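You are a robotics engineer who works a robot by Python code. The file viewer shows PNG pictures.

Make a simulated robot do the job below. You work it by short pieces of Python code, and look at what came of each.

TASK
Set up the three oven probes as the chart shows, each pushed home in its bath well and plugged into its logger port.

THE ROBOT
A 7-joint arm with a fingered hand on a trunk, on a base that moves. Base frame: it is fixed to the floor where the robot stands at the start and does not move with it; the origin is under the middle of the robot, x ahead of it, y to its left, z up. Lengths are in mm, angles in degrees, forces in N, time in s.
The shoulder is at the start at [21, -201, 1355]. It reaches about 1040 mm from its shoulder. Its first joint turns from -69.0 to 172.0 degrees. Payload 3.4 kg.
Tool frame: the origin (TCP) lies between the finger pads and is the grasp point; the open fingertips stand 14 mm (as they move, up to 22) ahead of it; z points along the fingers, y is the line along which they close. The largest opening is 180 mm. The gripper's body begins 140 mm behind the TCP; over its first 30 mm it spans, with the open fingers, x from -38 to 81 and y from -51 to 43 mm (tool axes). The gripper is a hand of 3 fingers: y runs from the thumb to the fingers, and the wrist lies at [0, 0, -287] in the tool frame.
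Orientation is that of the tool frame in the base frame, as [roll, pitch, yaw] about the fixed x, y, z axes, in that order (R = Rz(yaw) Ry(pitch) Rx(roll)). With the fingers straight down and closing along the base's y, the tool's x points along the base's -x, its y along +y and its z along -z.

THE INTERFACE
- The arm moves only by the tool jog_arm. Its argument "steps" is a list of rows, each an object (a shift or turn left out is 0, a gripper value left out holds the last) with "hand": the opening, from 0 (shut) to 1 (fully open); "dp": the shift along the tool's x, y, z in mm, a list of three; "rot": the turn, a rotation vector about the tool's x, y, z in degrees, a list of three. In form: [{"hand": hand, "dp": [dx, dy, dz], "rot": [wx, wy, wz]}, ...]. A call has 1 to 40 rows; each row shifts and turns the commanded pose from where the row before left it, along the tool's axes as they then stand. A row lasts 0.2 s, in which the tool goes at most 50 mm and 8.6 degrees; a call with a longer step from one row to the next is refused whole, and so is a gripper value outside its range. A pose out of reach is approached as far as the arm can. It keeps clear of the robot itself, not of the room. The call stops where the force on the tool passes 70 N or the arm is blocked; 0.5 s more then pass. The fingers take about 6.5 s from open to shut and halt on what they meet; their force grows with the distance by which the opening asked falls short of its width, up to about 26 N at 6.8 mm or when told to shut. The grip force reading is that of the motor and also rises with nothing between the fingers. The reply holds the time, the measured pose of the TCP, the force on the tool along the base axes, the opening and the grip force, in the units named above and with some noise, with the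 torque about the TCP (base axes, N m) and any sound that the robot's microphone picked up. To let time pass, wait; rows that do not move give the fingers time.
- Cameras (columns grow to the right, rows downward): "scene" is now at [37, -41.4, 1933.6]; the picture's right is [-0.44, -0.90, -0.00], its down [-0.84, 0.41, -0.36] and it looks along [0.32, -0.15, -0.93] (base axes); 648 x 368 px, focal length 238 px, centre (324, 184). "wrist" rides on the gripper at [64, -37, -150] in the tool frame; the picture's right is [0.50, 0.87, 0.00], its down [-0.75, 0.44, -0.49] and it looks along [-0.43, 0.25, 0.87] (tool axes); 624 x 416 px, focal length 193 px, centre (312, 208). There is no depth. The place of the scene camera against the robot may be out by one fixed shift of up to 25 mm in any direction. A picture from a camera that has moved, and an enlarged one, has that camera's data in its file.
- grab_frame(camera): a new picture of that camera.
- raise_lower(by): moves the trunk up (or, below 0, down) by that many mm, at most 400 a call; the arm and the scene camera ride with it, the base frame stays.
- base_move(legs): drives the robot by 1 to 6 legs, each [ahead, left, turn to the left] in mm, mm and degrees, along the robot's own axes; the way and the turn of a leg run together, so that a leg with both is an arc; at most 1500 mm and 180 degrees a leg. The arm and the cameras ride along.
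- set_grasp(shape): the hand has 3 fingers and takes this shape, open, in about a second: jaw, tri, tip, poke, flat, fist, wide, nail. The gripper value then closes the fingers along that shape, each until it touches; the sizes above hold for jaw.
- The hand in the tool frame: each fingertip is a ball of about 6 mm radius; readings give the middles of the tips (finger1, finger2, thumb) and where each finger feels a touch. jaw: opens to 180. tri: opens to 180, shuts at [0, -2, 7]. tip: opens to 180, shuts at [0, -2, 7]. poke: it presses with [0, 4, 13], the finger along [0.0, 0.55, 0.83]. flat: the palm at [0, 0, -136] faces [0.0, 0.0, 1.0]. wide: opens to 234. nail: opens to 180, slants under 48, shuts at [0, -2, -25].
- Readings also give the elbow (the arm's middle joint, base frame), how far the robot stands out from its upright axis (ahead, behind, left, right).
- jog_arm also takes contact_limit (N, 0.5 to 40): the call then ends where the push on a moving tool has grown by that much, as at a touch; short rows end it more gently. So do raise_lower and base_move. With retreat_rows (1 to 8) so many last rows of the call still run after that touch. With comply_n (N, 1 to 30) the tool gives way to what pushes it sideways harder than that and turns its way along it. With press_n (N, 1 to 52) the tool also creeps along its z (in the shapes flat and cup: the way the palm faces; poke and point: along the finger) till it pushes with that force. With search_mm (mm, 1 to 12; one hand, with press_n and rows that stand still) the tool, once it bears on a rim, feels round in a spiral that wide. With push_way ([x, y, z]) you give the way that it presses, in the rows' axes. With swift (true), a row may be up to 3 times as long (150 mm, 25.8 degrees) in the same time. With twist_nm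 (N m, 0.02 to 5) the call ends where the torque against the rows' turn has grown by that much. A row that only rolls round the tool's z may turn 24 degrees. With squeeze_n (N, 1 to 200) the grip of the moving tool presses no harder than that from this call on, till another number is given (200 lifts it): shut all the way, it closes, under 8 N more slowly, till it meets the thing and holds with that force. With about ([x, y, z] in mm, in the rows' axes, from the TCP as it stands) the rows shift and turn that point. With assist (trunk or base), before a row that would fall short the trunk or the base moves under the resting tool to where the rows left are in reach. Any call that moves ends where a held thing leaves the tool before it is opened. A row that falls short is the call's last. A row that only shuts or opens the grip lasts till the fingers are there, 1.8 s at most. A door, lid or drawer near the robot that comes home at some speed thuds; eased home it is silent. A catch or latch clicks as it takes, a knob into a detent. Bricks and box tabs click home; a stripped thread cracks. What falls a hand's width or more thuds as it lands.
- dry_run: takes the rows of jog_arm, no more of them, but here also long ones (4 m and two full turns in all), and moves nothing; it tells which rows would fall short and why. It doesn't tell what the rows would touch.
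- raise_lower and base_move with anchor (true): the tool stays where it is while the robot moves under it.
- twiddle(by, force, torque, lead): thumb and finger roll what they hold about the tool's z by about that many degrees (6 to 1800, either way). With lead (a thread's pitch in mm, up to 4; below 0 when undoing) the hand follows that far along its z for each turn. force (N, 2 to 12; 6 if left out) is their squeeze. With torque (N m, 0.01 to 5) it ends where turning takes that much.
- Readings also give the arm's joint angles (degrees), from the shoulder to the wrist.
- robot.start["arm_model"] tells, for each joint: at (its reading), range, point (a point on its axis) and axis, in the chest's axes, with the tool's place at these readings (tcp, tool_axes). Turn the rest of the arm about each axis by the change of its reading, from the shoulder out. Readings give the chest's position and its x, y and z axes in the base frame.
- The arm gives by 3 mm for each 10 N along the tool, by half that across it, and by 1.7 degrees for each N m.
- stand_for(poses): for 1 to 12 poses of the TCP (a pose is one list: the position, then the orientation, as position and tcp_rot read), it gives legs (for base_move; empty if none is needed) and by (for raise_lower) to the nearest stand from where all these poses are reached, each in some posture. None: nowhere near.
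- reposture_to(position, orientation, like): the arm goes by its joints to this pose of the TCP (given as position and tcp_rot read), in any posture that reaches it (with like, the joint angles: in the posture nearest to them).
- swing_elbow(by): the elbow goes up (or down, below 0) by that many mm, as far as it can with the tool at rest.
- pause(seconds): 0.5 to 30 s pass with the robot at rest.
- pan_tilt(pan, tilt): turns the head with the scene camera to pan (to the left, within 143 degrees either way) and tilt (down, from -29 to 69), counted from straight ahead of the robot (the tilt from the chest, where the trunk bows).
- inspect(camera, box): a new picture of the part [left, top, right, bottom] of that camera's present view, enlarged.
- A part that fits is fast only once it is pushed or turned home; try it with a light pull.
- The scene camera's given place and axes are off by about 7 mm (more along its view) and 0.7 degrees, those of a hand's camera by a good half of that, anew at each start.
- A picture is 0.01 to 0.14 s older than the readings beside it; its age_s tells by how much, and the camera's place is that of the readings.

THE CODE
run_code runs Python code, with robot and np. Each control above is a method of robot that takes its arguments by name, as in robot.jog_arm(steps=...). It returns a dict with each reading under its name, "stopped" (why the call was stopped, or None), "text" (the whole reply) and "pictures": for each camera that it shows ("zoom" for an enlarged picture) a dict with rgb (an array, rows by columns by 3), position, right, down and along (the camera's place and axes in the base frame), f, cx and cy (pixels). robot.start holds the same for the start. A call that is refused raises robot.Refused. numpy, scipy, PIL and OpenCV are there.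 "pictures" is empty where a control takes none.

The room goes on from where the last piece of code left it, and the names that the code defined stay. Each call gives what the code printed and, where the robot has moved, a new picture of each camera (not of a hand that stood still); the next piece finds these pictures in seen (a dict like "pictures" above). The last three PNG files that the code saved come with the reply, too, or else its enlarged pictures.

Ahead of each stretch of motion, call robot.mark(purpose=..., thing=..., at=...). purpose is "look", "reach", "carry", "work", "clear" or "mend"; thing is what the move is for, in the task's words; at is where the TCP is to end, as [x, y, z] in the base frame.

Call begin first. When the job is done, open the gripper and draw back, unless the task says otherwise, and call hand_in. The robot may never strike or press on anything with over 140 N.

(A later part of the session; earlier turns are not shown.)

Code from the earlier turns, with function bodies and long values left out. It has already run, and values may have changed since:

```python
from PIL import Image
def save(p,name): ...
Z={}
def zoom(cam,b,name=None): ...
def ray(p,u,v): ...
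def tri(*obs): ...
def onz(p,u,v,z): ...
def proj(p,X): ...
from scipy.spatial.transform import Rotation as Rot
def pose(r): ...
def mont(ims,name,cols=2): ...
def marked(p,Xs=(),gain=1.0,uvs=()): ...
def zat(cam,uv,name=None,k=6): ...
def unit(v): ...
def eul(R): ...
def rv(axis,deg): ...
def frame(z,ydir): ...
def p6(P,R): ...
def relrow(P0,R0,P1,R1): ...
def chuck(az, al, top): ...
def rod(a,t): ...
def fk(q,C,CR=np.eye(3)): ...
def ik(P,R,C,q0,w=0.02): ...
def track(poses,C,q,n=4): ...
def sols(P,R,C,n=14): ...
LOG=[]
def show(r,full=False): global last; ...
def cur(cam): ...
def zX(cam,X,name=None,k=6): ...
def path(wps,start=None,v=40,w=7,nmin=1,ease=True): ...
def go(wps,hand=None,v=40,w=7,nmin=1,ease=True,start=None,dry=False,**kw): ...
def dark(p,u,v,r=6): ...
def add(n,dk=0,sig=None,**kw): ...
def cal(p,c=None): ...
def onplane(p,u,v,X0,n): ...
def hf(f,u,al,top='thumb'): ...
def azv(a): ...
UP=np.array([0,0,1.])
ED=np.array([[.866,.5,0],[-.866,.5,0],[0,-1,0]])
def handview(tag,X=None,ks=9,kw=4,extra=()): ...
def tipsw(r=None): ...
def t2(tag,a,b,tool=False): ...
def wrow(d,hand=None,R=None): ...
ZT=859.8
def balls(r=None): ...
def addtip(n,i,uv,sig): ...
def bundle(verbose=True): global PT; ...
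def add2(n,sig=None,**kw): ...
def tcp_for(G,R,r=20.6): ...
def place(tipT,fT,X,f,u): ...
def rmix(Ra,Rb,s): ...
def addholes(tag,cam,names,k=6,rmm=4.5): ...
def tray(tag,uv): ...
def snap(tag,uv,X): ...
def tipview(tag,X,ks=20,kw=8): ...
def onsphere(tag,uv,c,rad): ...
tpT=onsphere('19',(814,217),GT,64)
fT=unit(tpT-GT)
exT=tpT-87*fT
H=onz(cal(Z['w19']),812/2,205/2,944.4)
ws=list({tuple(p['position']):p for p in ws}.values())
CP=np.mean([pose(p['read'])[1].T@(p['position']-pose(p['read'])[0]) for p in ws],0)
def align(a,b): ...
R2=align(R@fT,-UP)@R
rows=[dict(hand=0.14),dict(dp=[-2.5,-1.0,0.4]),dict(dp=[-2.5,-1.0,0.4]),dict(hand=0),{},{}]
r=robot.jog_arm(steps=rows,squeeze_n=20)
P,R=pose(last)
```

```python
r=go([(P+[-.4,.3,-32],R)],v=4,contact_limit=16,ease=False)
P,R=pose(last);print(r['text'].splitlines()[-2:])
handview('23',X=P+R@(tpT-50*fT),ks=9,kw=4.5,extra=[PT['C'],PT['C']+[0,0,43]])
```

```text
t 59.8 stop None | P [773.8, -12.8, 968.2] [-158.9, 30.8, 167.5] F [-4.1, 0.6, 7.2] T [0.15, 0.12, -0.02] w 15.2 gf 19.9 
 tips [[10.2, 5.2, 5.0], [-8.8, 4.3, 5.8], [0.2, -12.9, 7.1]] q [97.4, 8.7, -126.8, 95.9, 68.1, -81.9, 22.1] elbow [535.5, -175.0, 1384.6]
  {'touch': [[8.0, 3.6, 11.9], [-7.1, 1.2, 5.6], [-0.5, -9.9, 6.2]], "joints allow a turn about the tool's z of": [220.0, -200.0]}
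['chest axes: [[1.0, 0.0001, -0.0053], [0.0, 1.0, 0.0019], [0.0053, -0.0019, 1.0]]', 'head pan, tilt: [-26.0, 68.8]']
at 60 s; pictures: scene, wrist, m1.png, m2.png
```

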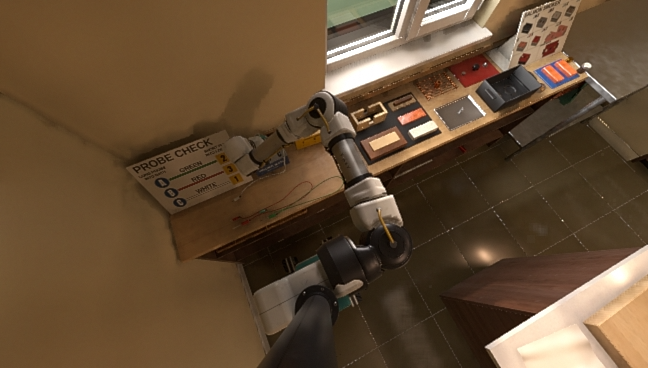

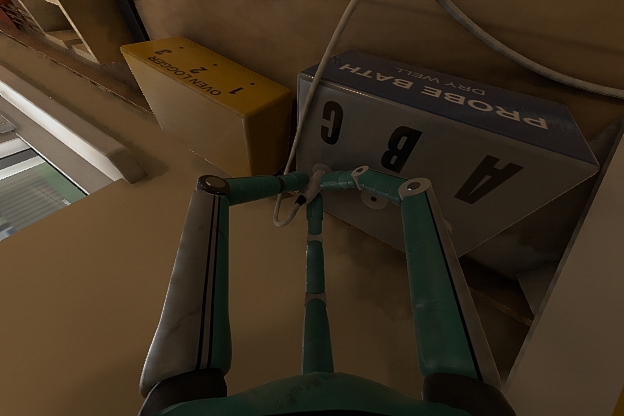

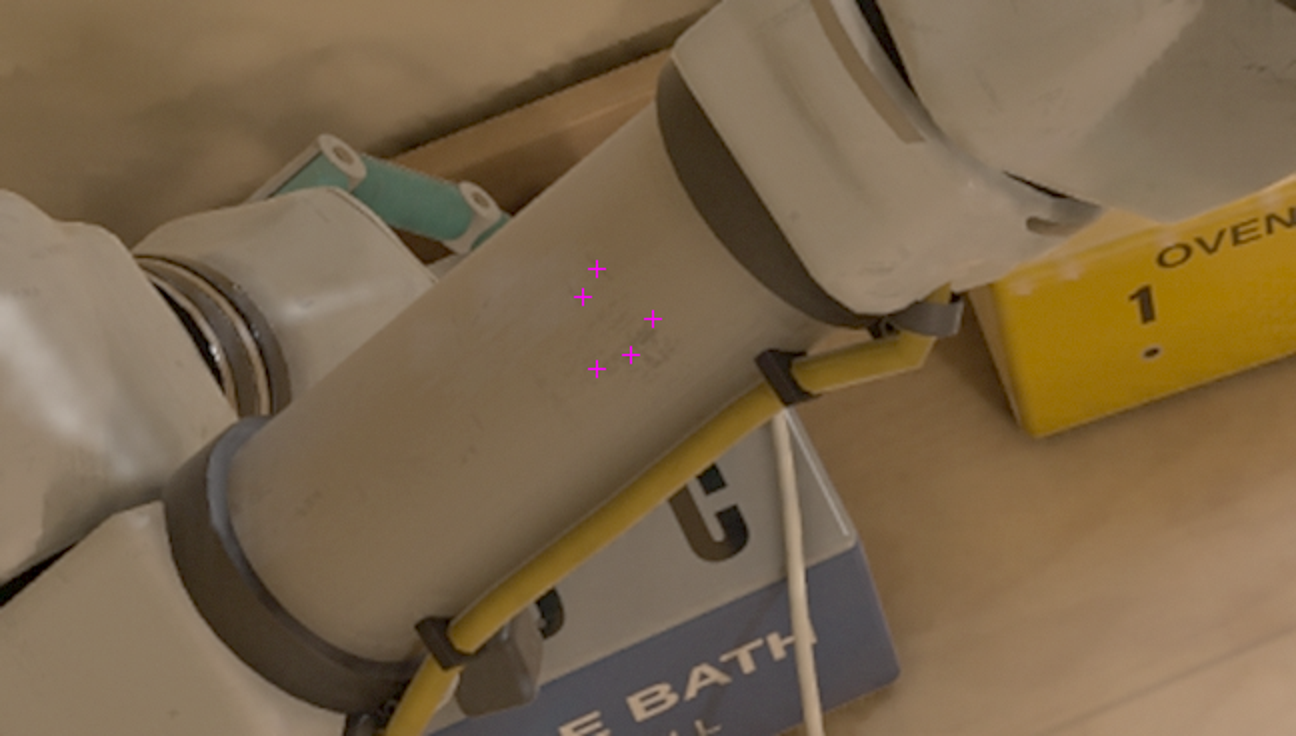

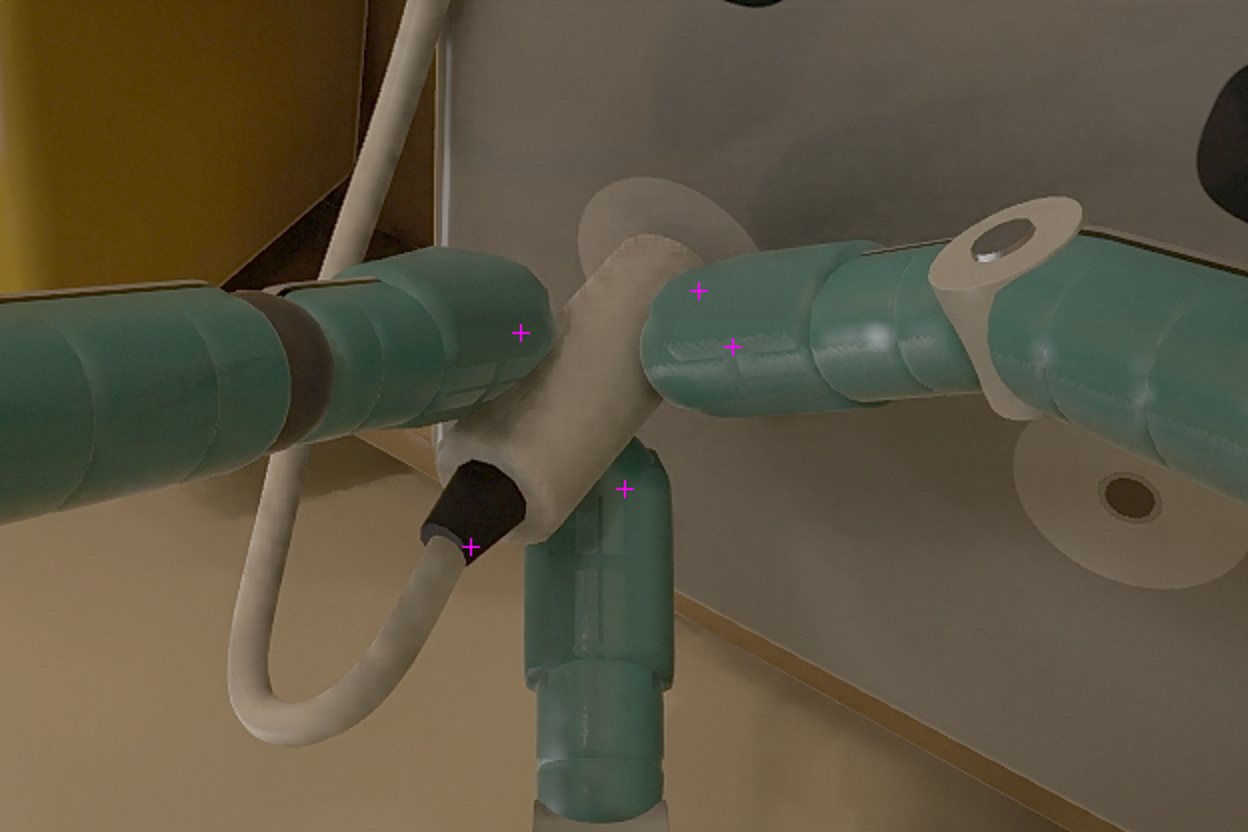

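```python
print(onz(cal(Z['w23']),1130/2,497/2,944.2),PT['B'])
r=robot.jog_arm(steps=[wrow([-.6,0,-1.5]),wrow([-.6,0,-1.5]),wrow([0,0,-1.0]),{},{}],contact_limit=12);show(r);print(r['text'].splitlines()[-2:])
P,R=pose(last)
handview('24',X=P+R@(tpT-50*fT),ks=9,kw=4.5,extra=[PT['C'],PT['C']+[0,0,43]])
```

```text
[776.8  30.6 944.2] [776.7  33.6 944.2]
t 61.0 stop None | P [775.2, -12.8, 967.1] [-158.9, 30.9, 167.6] F [-1.3, 1.1, 9.2] T [0.14, 0.08, 0.0] w 15.3 gf 20.4 
 tips [[9.2, 4.5, 4.6], [-8.8, 4.3, 5.8], [-1.2, -13.5, 5.8]] q [97.2, 8.8, -127.0, 96.1, 67.7, -81.8, 22.4] elbow [533.1, -173.2, 1379.0]
  {'mean force': [-1.13, 1.46, 9.42], 'touch': [[8.9, 4.3, 12.3], [-6.3, 2.2, 6.3], [-0.9, -10.1, 5.8]], "joints allow a turn about the tool's z of": [220.0, -200.0], 'heard': 'snap'}
['head pan, tilt: [-26.0, 68.8]', 'heard: snap']
at 61 s; pictures: scene, wrist, m1.png, m2.png
```

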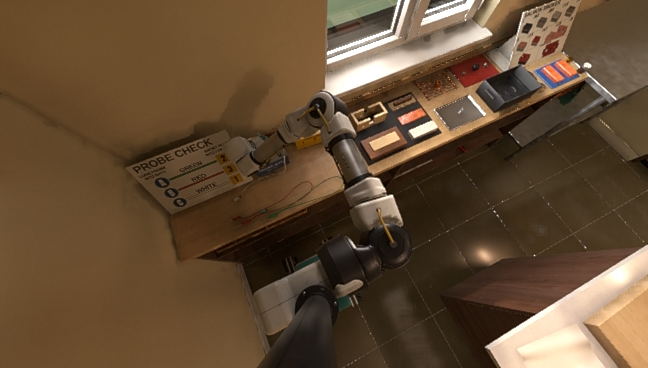

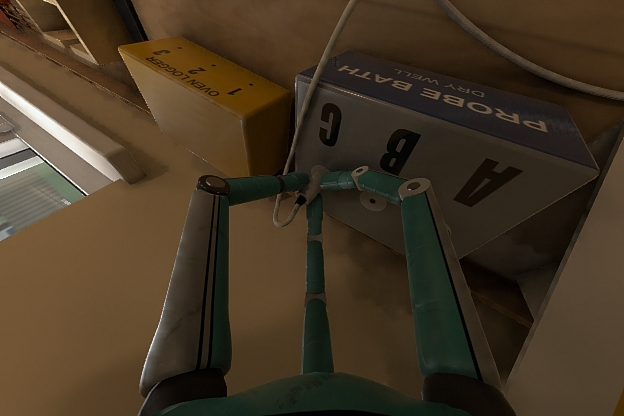

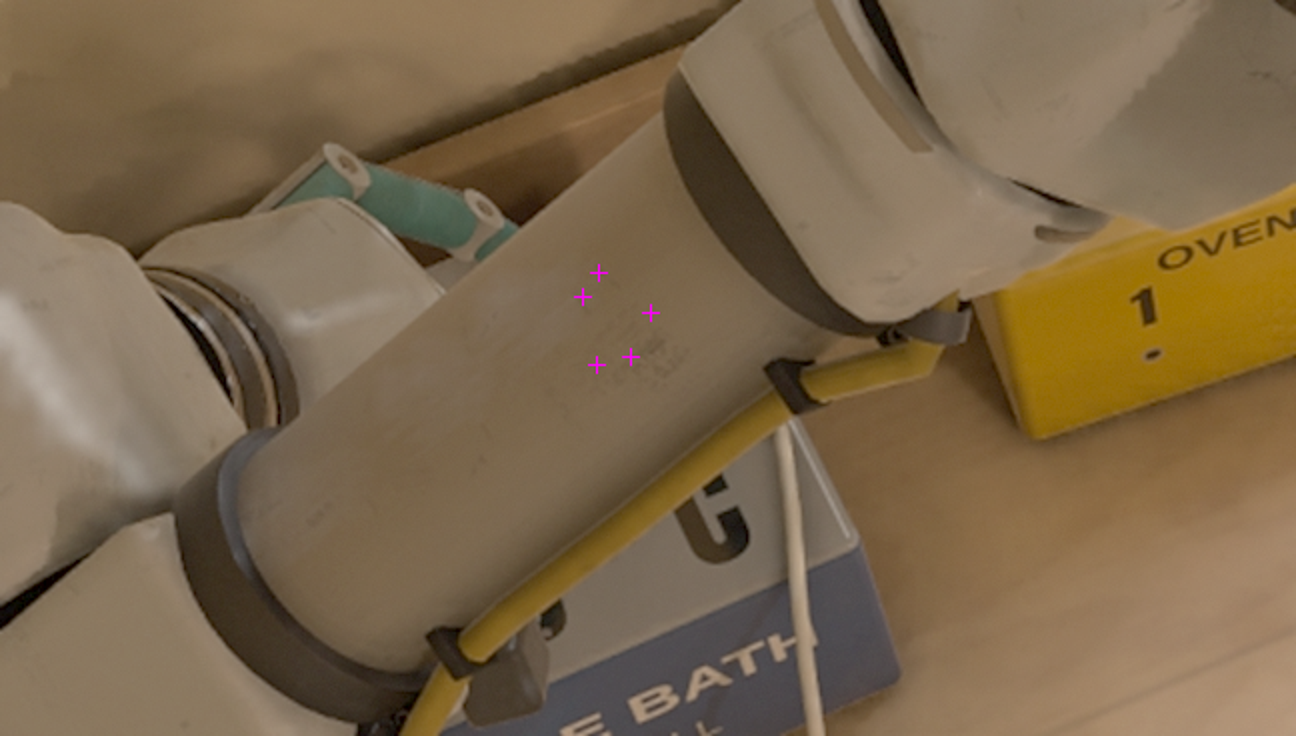

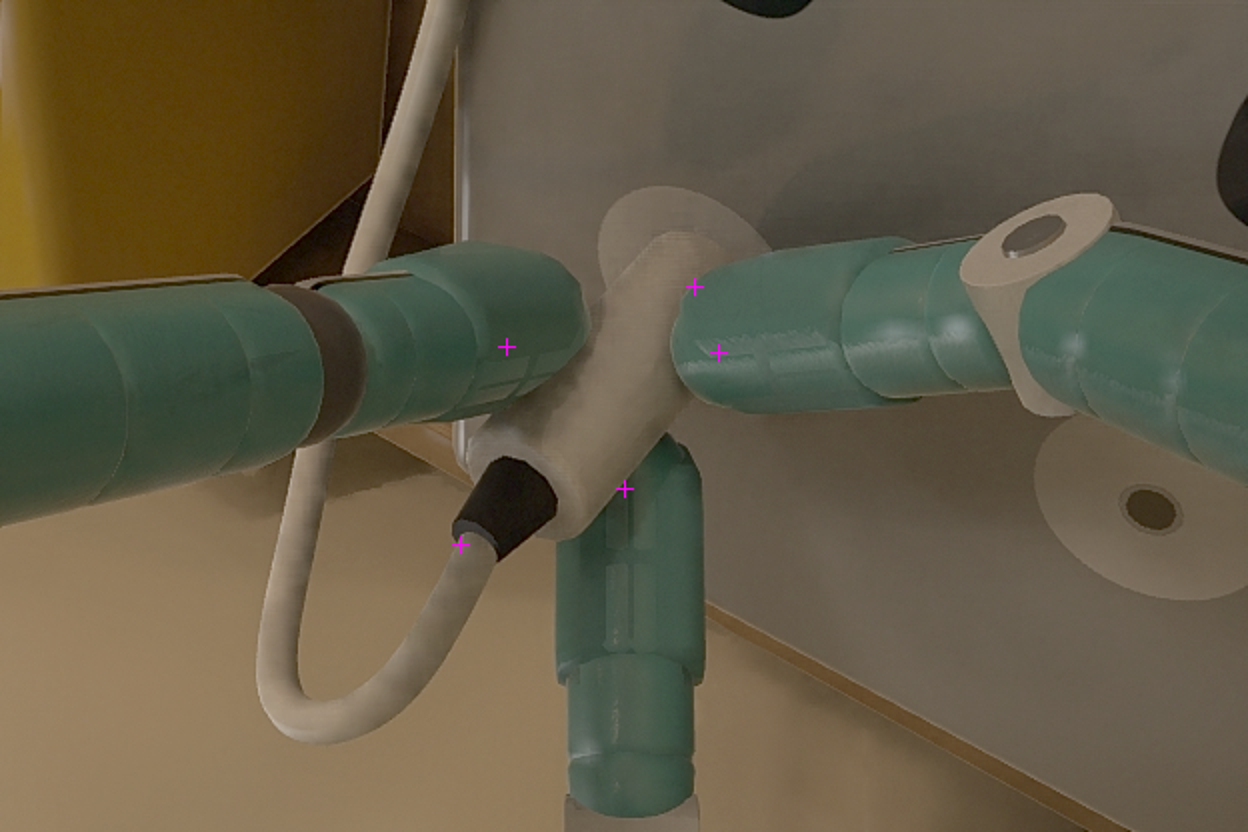

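```python
robot.mark(purpose='work',thing='white probe, light pull',at=[775,-13,969])
r=robot.jog_arm(steps=[wrow([.4,0,3.3]),wrow([.4,0,3.3]),wrow([.4,0,3.3]),{},{}]);show(r)
s=zoom('scene',[195,150,345,235],'s25');s['cam']='scene';s['read']=last
im=marked(s,gain=1.6);im.resize((1296,736),Image.BICUBIC).save('m1.png')
```

```text
t 62.1 stop None | P [772.7, -14.2, 968.5] [-159.1, 30.5, 167.6] F [-0.9, 1.6, -0.7] T [0.23, 0.11, -0.01] w 14.3 gf 19.7 
 tips [[10.7, 6.1, 6.6], [-7.9, 4.8, 6.2], [-1.2, -13.5, 5.8]] q [97.6, 9.2, -126.6, 96.6, 68.1, -82.0, 22.1] elbow [534.5, -175.8, 1384.2]
  {'mean force': [-0.4, 1.18, 0.04], 'touch': [[10.0, 5.2, 11.7], [-6.4, 3.6, 6.3], [-1.4, -10.0, 6.0]], "joints allow a turn about the tool's z of": [220.0, -200.0]}
at 62 s; pictures: scene, wrist, s25.png, m1.png
```

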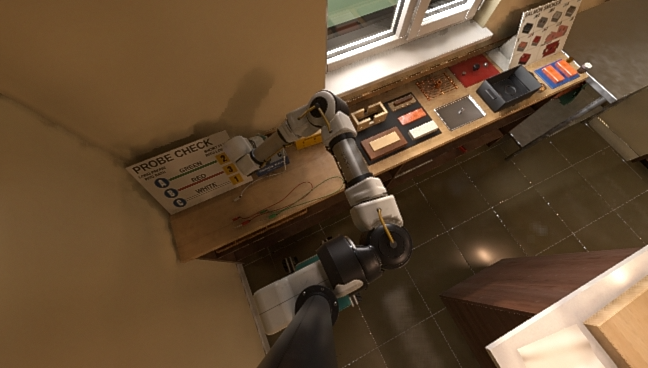

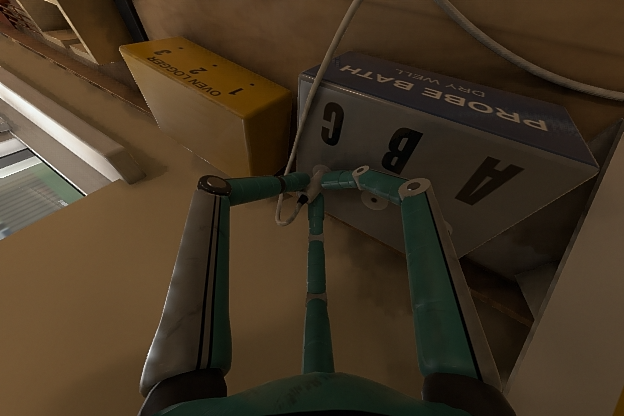

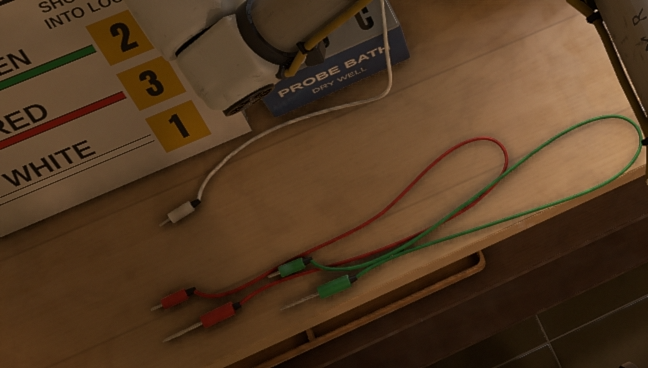

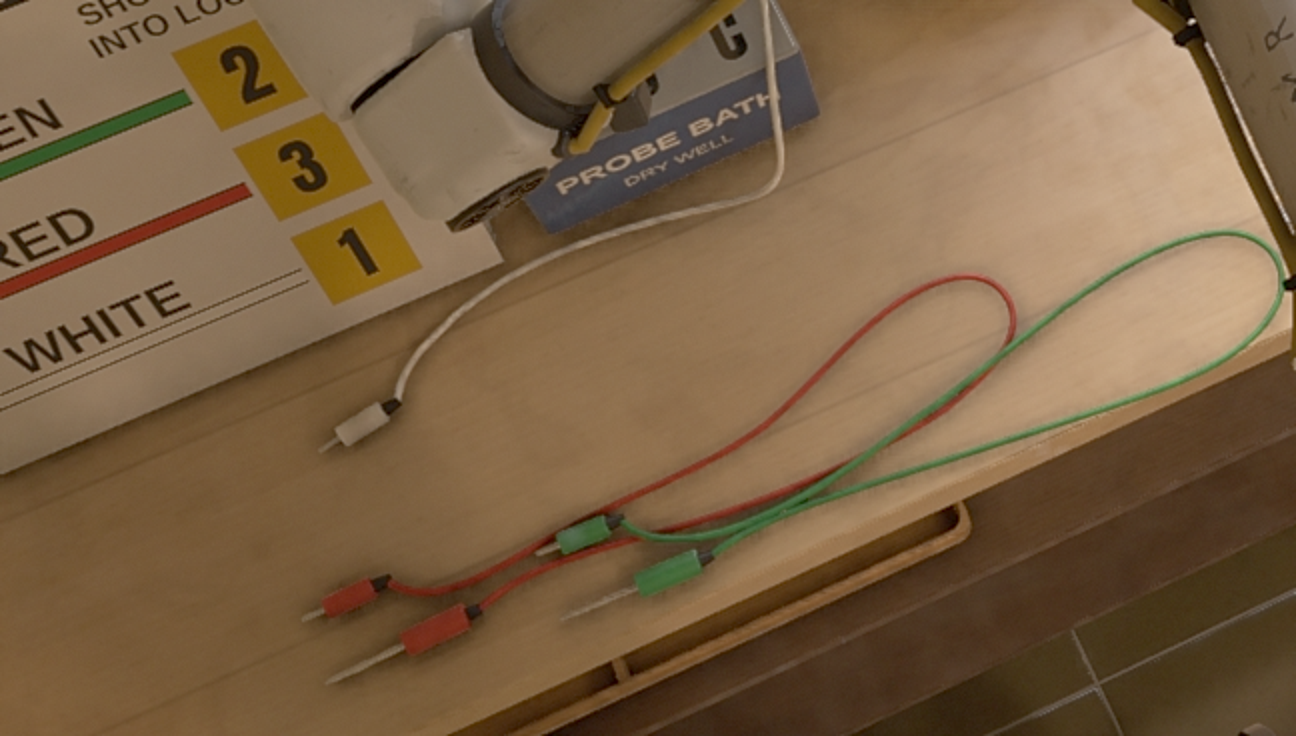

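```python
r=robot.jog_arm(steps=[wrow([0,0,3.0]),{},{}]);show(r)
p=zX('scene',[635,235,866],'s26',14);im=marked(cal(p),gain=1.7);im.resize((1296,736),Image.BICUBIC).save('m1.png')
q=zX('wrist',PT['C']+[0,0,15],'w26',6);marked(cal(q),gain=1.7).save('m2.png')
```

```text
t 63.0 stop None | P [774.9, -13.6, 970.3] [-159.1, 30.5, 167.6] F [-0.6, 1.2, -2.2] T [0.25, 0.1, 0.0] w 14.5 gf 19.7 
 tips [[10.7, 6.1, 6.6], [-7.9, 4.8, 6.2], [0.1, -12.9, 7.4]] q [97.7, 9.3, -126.5, 97.0, 68.1, -82.1, 22.2] elbow [532.1, -176.5, 1386.9]
  {'mean force': [-0.07, 0.82, -1.41], 'touch': [[9.1, 4.7, 13.0], [-6.0, 2.9, 6.4], [-1.2, -10.5, 5.8]], "joints allow a turn about the tool's z of": [220.0, -190.0]}
at 63 s; pictures: scene, wrist, m1.png, m2.png
```

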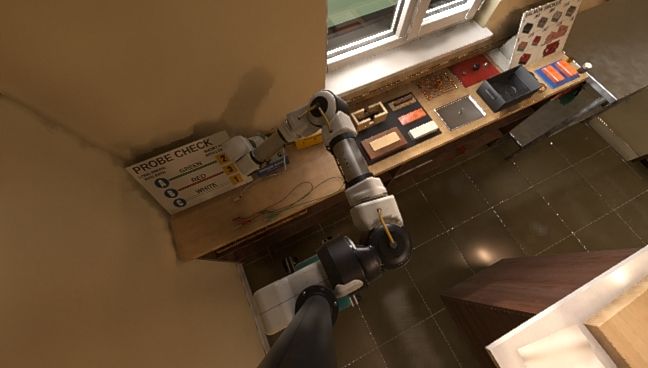

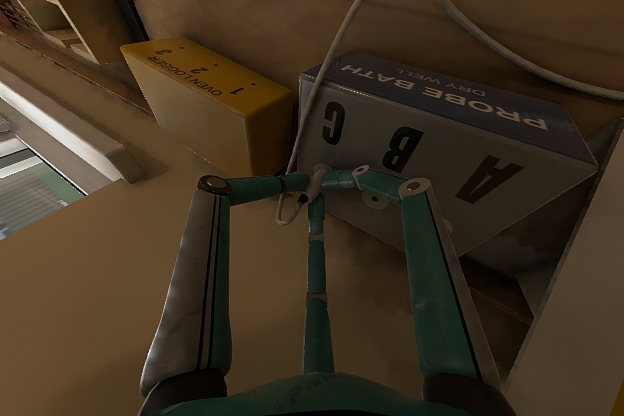

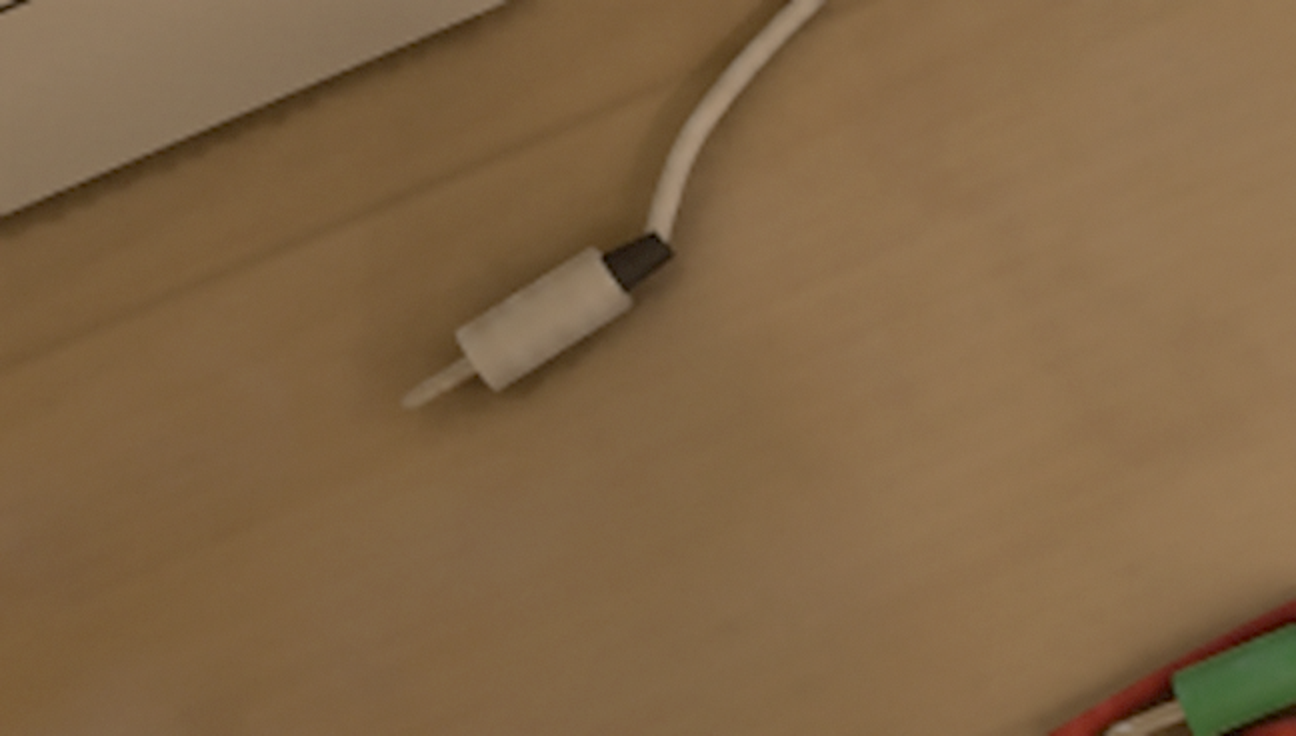

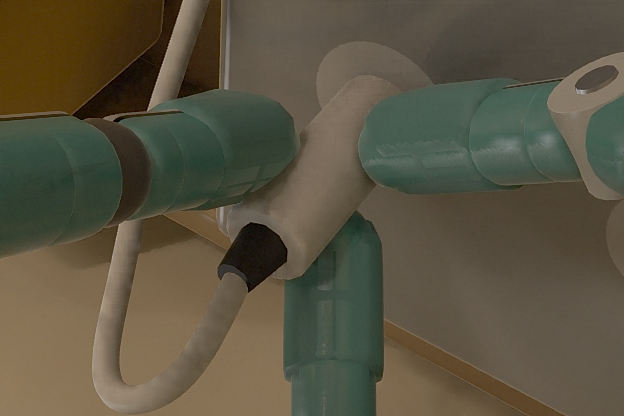

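```python
s=cal(Z['s26']);X=[onz(s,u/2,v/2,866) for u,v in [(402,406),(476,363),(616,273),(665,243)]];print(np.array(X),np.linalg.norm(np.diff(X,axis=0),axis=1),'dia',np.linalg.norm(onz(s,526/2,290/2,866)-onz(s,565/2,346/2,866)))
tp,ex=X[0],X[3];fw=unit(tp-ex);print(np.degrees(np.arctan2(fw[1],fw[0])))
AL=32;Rw=hf(azv(94),UP,AL,'f1');Gw=X[1]-18.5*fw;Gw[2]=ZT+7.4;Pg=tcp_for(Gw,Rw);print(Pg)
def handpts(P,R):
    o={}
    for n,e in zip(['f1','f2','th'],ED): o[n+'pip']=P+R@(e*60+[0,0,-72]);o[n+'dip']=P+R@(e*46+[0,0,-23])
    o['cam']=P+R@np.array([64,-37,-160]);o['palm']=P+R@np.array([0,0,-150]);o['wrist']=P+R@np.array([0,0,-287])
    return {k:v.round(0).tolist() for k,v in o.items()}
P,R=pose(last);u=azv(130)
wps=[(P+30*u+[0,0,55],R),([690,105,1035],rmix(R,Rw,.35)),([628,215,960],rmix(R,Rw,.9)),(Pg+[0,0,16],Rw)]
for p,r_ in wps: print(handpts(np.array(p),r_))
rows=[wrow([0,0,-2],0.16),{}]+path(wps,v=32,w=7)
print(len(rows),robot.dry_run(steps=rows)['text'])
```

```text
[[631.2 272.1 866. ]
 [633.  258.6 866. ]
 [637.9 232.3 866. ]
 [639.4 223.2 866. ]] [13.7 26.7  9.3] dia 12.610336520532838
99.5115593008412
[636.1 239.7 879.8]
{'f1pip': [695.0, 78.0, 1048.0], 'f1dip': [722.0, 47.0, 1017.0], 'f2pip': [783.0, 58.0, 1100.0], 'f2dip': [789.0, 32.0, 1057.0], 'thpip': [705.0, -11.0, 1102.0], 'thdip': [729.0, -20.0, 1058.0], 'cam': [626.0, 61.0, 1133.0], 'palm': [698.0, 77.0, 1146.0], 'wrist': [645.0, 139.0, 1256.0]}
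{'f1pip': [651.0, 157.0, 1102.0], 'f1dip': [665.0, 145.0, 1055.0], 'f2pip': [739.0, 104.0, 1115.0], 'f2dip': [732.0, 104.0, 1064.0], 'thpip': [649.0, 53.0, 1102.0], 'thdip': [663.0, 66.0, 1054.0], 'cam': [595.0, 106.0, 1183.0], 'palm': [669.0, 105.0, 1184.0], 'wrist': [650.0, 104.0, 1319.0]}
{'f1pip': [625.0, 200.0, 1052.0], 'f1dip': [624.0, 228.0, 1010.0], 'f2pip': [687.0, 148.0, 987.0], 'f2dip': [672.0, 188.0, 960.0], 'thpip': [585.0, 135.0, 982.0], 'thdip': [593.0, 178.0, 956.0], 'cam': [570.0, 111.0, 1090.0], 'palm': [637.0, 102.0, 1059.0], 'wrist': [646.0, -1.0, 1149.0]}
{'f1pip': [638.0, 211.0, 985.0], 'f1dip': [636.0, 245.0, 947.0], 'f2pip': [693.0, 167.0, 908.0], 'f2dip': [678.0, 211.0, 888.0], 'thpip': [590.0, 159.0, 908.0], 'thdip': [599.0, 205.0, 888.0], 'cam': [580.0, 119.0, 1012.0], 'palm': [645.0, 113.0, 975.0], 'wrist': [653.0, -3.0, 1048.0]}
22 every row is in reach
fingertips at the last pose, as now bent (base frame): [[635.0, 250.0, 901.0], [644.0, 241.0, 887.0], [624.0, 240.0, 885.0]]
at 63 s; pictures: scene, wrist
```

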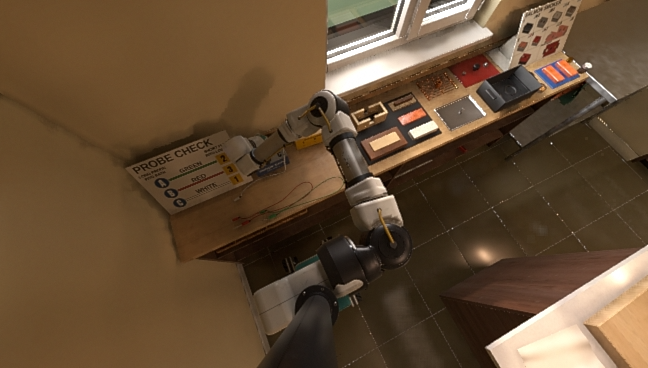

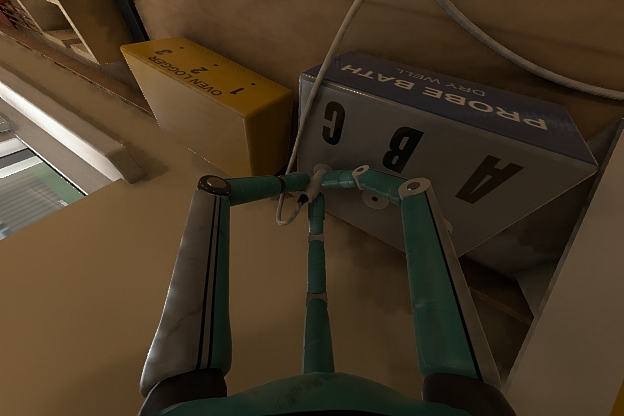

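```python
Z['chart']['cam']='scene';Z['chart']['read']=robot.start
q=cal(Z['s1bath']);c0=onz(q,249,337,ZT);print('chart corner',c0,'bath',[onz(q,*a,944.4) for a in [(256,281),(453,190)]])
print('chart top',onplane(q,78,38,c0,np.array([0,1,0.])),tri((q,78,38),(cal(Z['chart']),446,27)))
w=dict(LOG[-1]['pictures']['wrist'],cam='wrist')
print('2 sq',tri((q,88,167),(cal(Z['chart']),456,111)),tri((q,88,167),(cal(dict([r for r in LOG if abs(r['clock']-37.3)<.05][0]['pictures']['wrist'],cam='wrist')),602,398)))
print('corner w3a',onz(cal(Z['w3a']),569,64,ZT),onz(cal(Z['w3a']),250,2,ZT),onz(s,0,217/2,ZT),onz(s,505/2,0,ZT))
```

```text
chart corner [696.  144.3 859.8] bath [array([694.6, 113.4, 944.4]), array([700.9, -52.1, 944.4])]
chart top [ 828.1  144.3 1111.3] (array([ 832.4,  144.5, 1106.6]), [0.7, 0.7])
Traceback (most recent call last):
  File "code51", line 5, in <module>
    w=dict(LOG[-1]['pictures']['wrist'],cam='wrist')
           ~~~~~~~~~~~~~~~~~~~^^^^^^^^^
KeyError: 'wrist'
at 63 s; pictures: none, as the robot has not moved
```

```python
AL=35;Rw=hf(azv(93.5),UP,AL,'f1');Pg=tcp_for(Gw,Rw)
P,R=pose(last)
robot.mark(purpose='clear',thing='white probe',at=[float(x) for x in P+30*u+[0,0,55]])
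show(robot.jog_arm(steps=[wrow([0,0,-2],0.15),dict(hand=0.15)]))
P,R=pose(last)
wps=[(P+30*u+[0,0,58],R),([688,105,1035],rmix(R,Rw,.35)),([628,218,965],rmix(R,Rw,.9)),(Pg+[0,0,20],Rw)]
robot.mark(purpose='reach',thing='white plug',at=[float(x) for x in Pg])
r=go(wps,v=32,w=7)
handview('27',X=Gw+[0,0,10],extra=[tp,ex])
```

```text
t 64.0 stop None | P [773.1, -14.9, 971.9] [-158.7, 30.9, 167.8] F [-0.2, -0.4, -0.5] T [-0.02, 0.01, -0.02] w 26.0 gf 0.0 
 tips [[16.2, 7.6, 7.6], [-15.1, 9.4, 7.5], [0.6, -17.6, 7.0]] q [97.7, 9.0, -126.6, 96.7, 68.0, -82.5, 22.2] elbow [531.8, -179.2, 1385.6]
  {"joints allow a turn about the tool's z of": [220.0, -200.0]}
t 68.3 stop None | P [636.3, 242.6, 899.6] [144.4, -45.4, 138.9] F [0.7, 1.2, -0.2] T [-0.01, -0.02, 0.02] w 26.3 gf 0.1 
 tips [[17.1, 10.3, 7.0], [-17.4, 10.0, 7.2], [0.2, -19.9, 7.5]] q [62.8, 27.0, -92.3, 96.1, 99.8, -30.5, 15.2] elbow [465.9, -286.9, 1190.2]
  {"joints allow a turn about the tool's z of": [200.0, -180.0]}
at 68 s; pictures: scene, wrist, m1.png, m2.png
```

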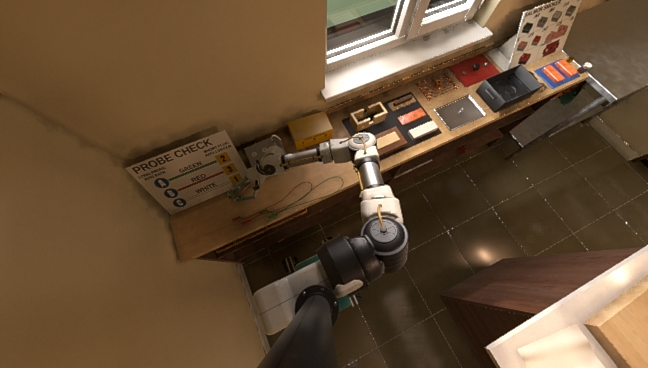

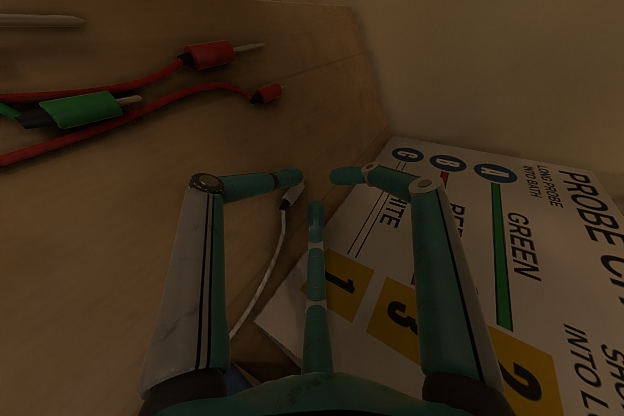

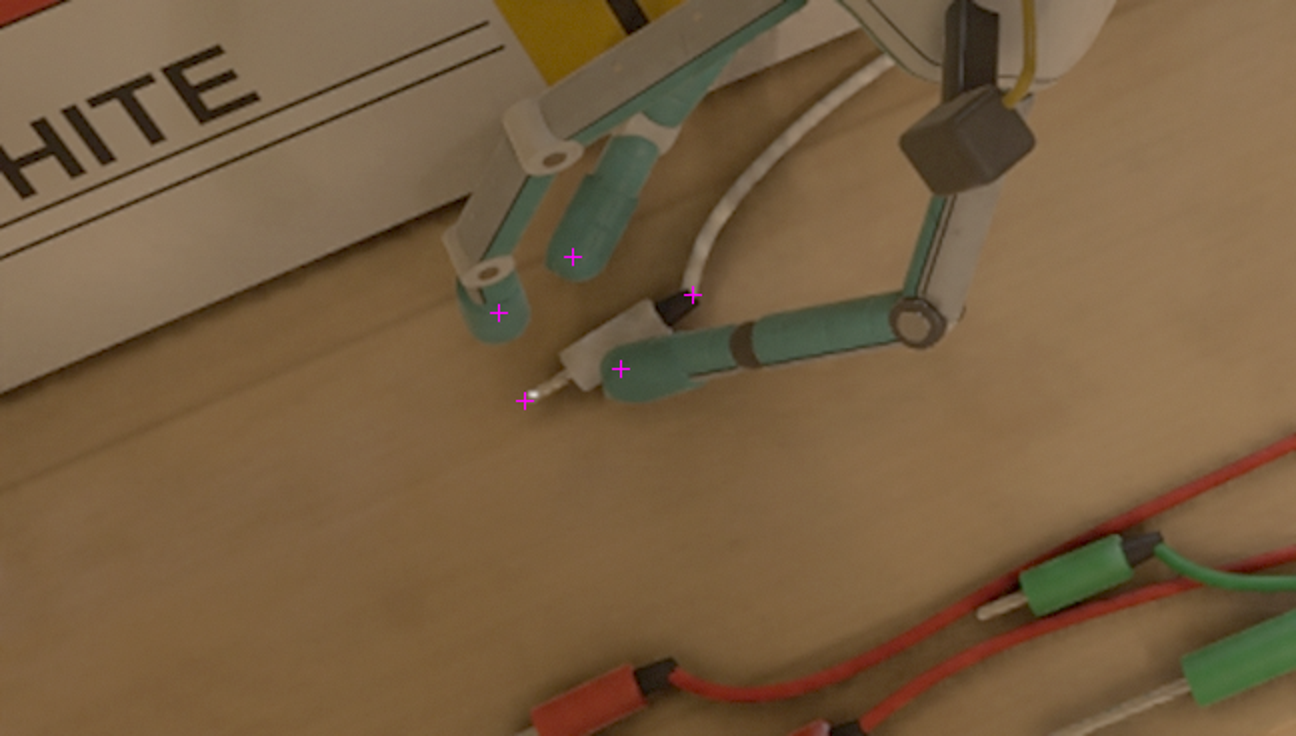

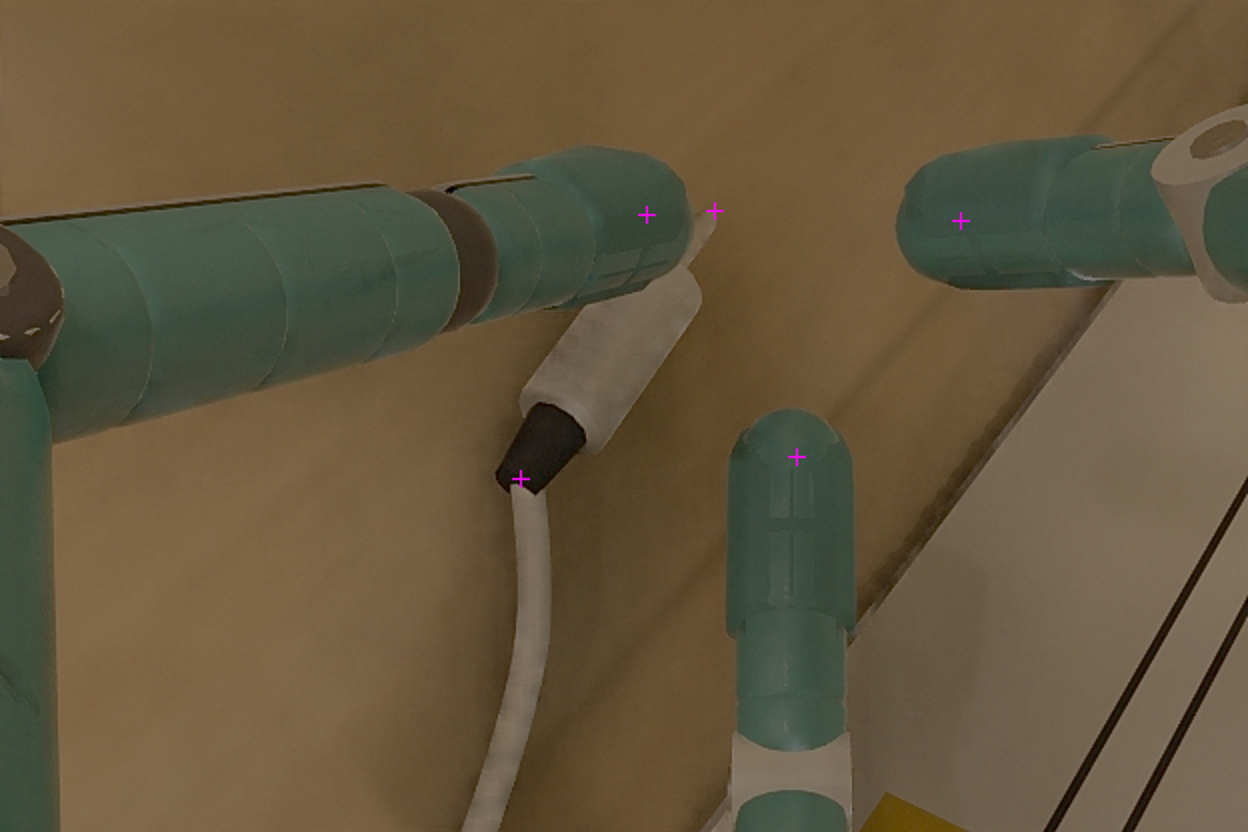

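```python
Pg=tcp_for(Gw-1.0*fw,Rw,17);print(Pg)
r=go([(Pg+[0,0,9],Rw),(Pg+[0,0,-4],Rw)],hand=0.115,v=4,contact_limit=8,ease=False);print(tipsw())
handview('28',X=Gw+[0,0,5],extra=[tp,ex])
```

```text
[636.3 238.3 878.3]
t 70.0 stop None | P [636.2, 237.7, 876.0] [144.3, -45.5, 139.0] F [-2.0, -0.5, 5.5] T [0.04, 0.06, -0.02] w 20.9 gf 0.1 
 tips [[16.0, 9.5, 6.8], [-13.8, 9.5, 7.2], [0.3, -15.5, 7.1]] q [60.2, 26.4, -91.2, 93.4, 101.0, -30.9, 11.2] elbow [457.2, -281.9, 1174.6]
  {'touch': [None, [-25.2, 11.0, 7.5], [-3.7, -17.1, 13.6]], "joints allow a turn about the tool's z of": [200.0, -180.0]}
[array([635.4, 253.9, 887.4]), array([651.2, 240.5, 865.9]), array([622.5, 238.4, 865.8])]
at 70 s; pictures: scene, wrist, m1.png, m2.png
```

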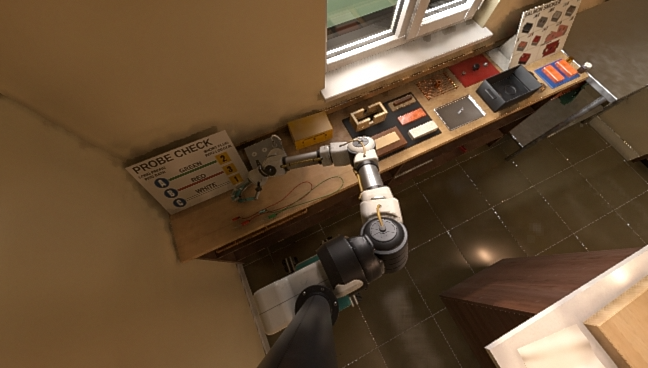

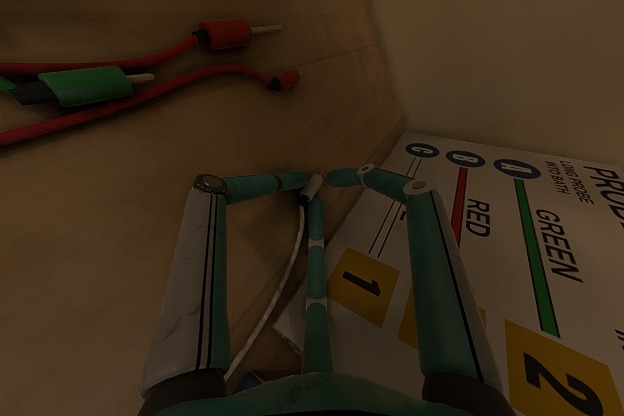

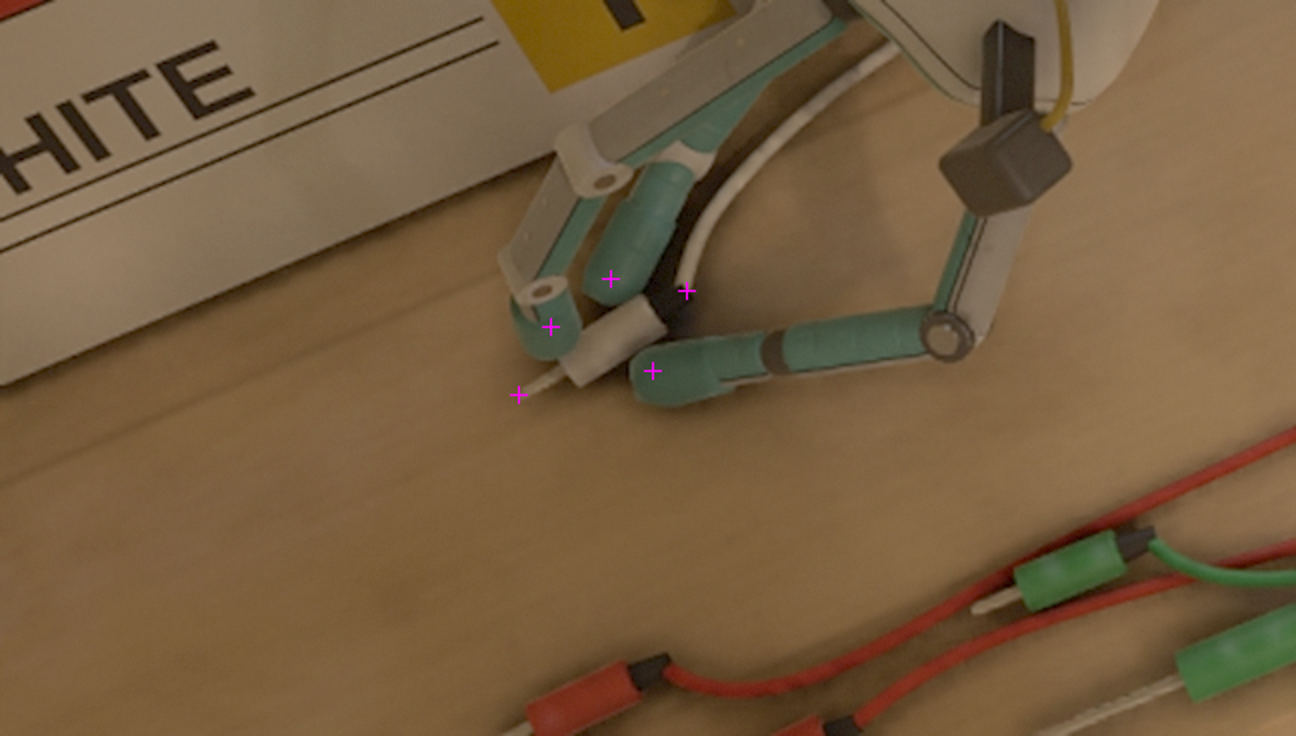

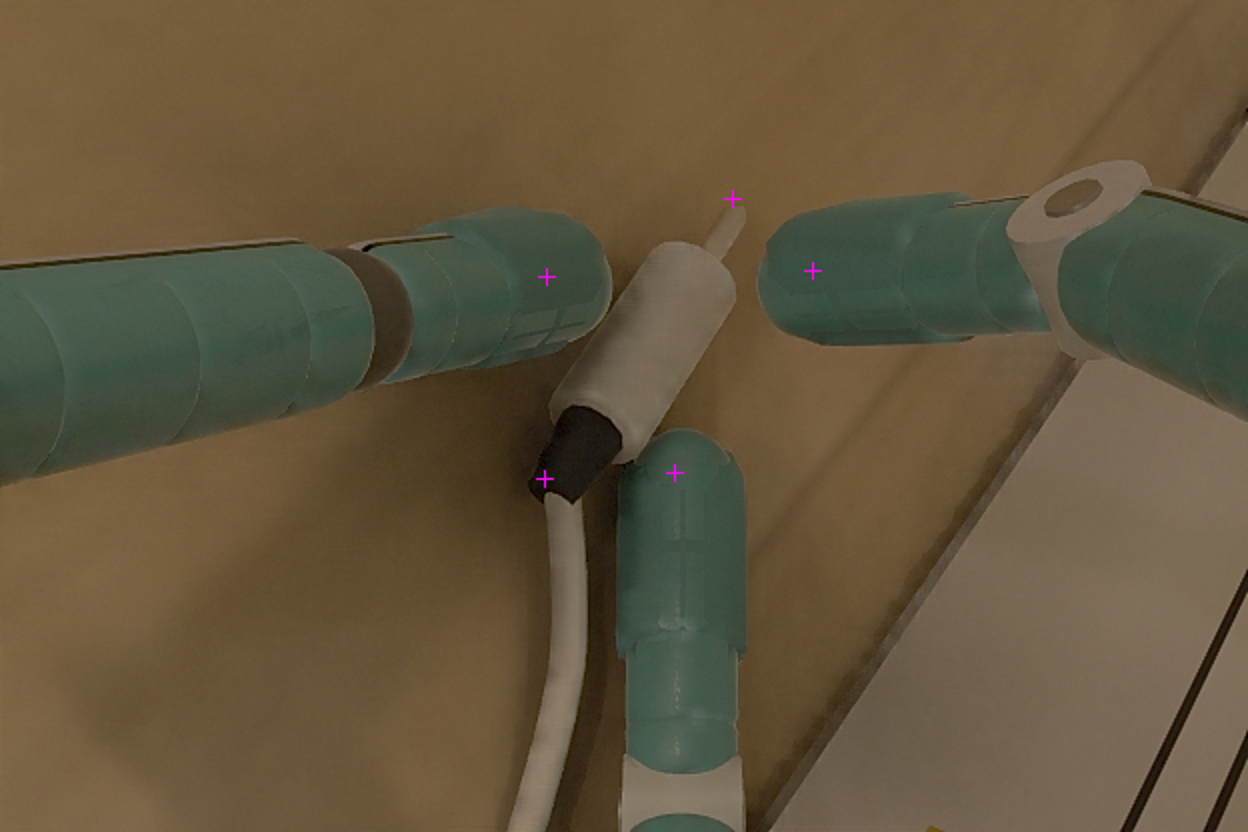

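```python
r=robot.jog_arm(steps=[wrow([0,0,-1.5]),wrow([0,0,-1.2],0.09),wrow([0,0,-.6],0.07),dict(hand=0.04),{}],squeeze_n=3.5);show(r);print(tipsw())
handview('29',X=Gw+[0,0,5],kw=5,ks=14)
```

```text
t 71.5 stop None | P [635.8, 238.1, 875.1] [144.6, -45.3, 138.4] F [-0.9, -0.6, 5.8] T [-0.01, 0.07, 0.02] w 16.6 gf 3.6 
 tips [[6.8, 4.3, 4.2], [-9.9, 7.3, 6.0], [-0.3, -11.0, 4.9]] q [60.3, 26.2, -91.7, 93.3, 100.1, -30.4, 12.2] elbow [463.6, -281.0, 1174.6]
  {'mean force': [-1.92, -1.02, 6.51], 'touch': [None, [-8.6, 4.0, 5.5], [-2.6, -10.4, 11.0]], "joints allow a turn about the tool's z of": [200.0, -180.0]}
[array([635.7, 246.2, 879.3]), array([646.9, 240.8, 867.6]), array([626.4, 238.3, 867.6])]
at 72 s; pictures: scene, wrist, m1.png, m2.png
```

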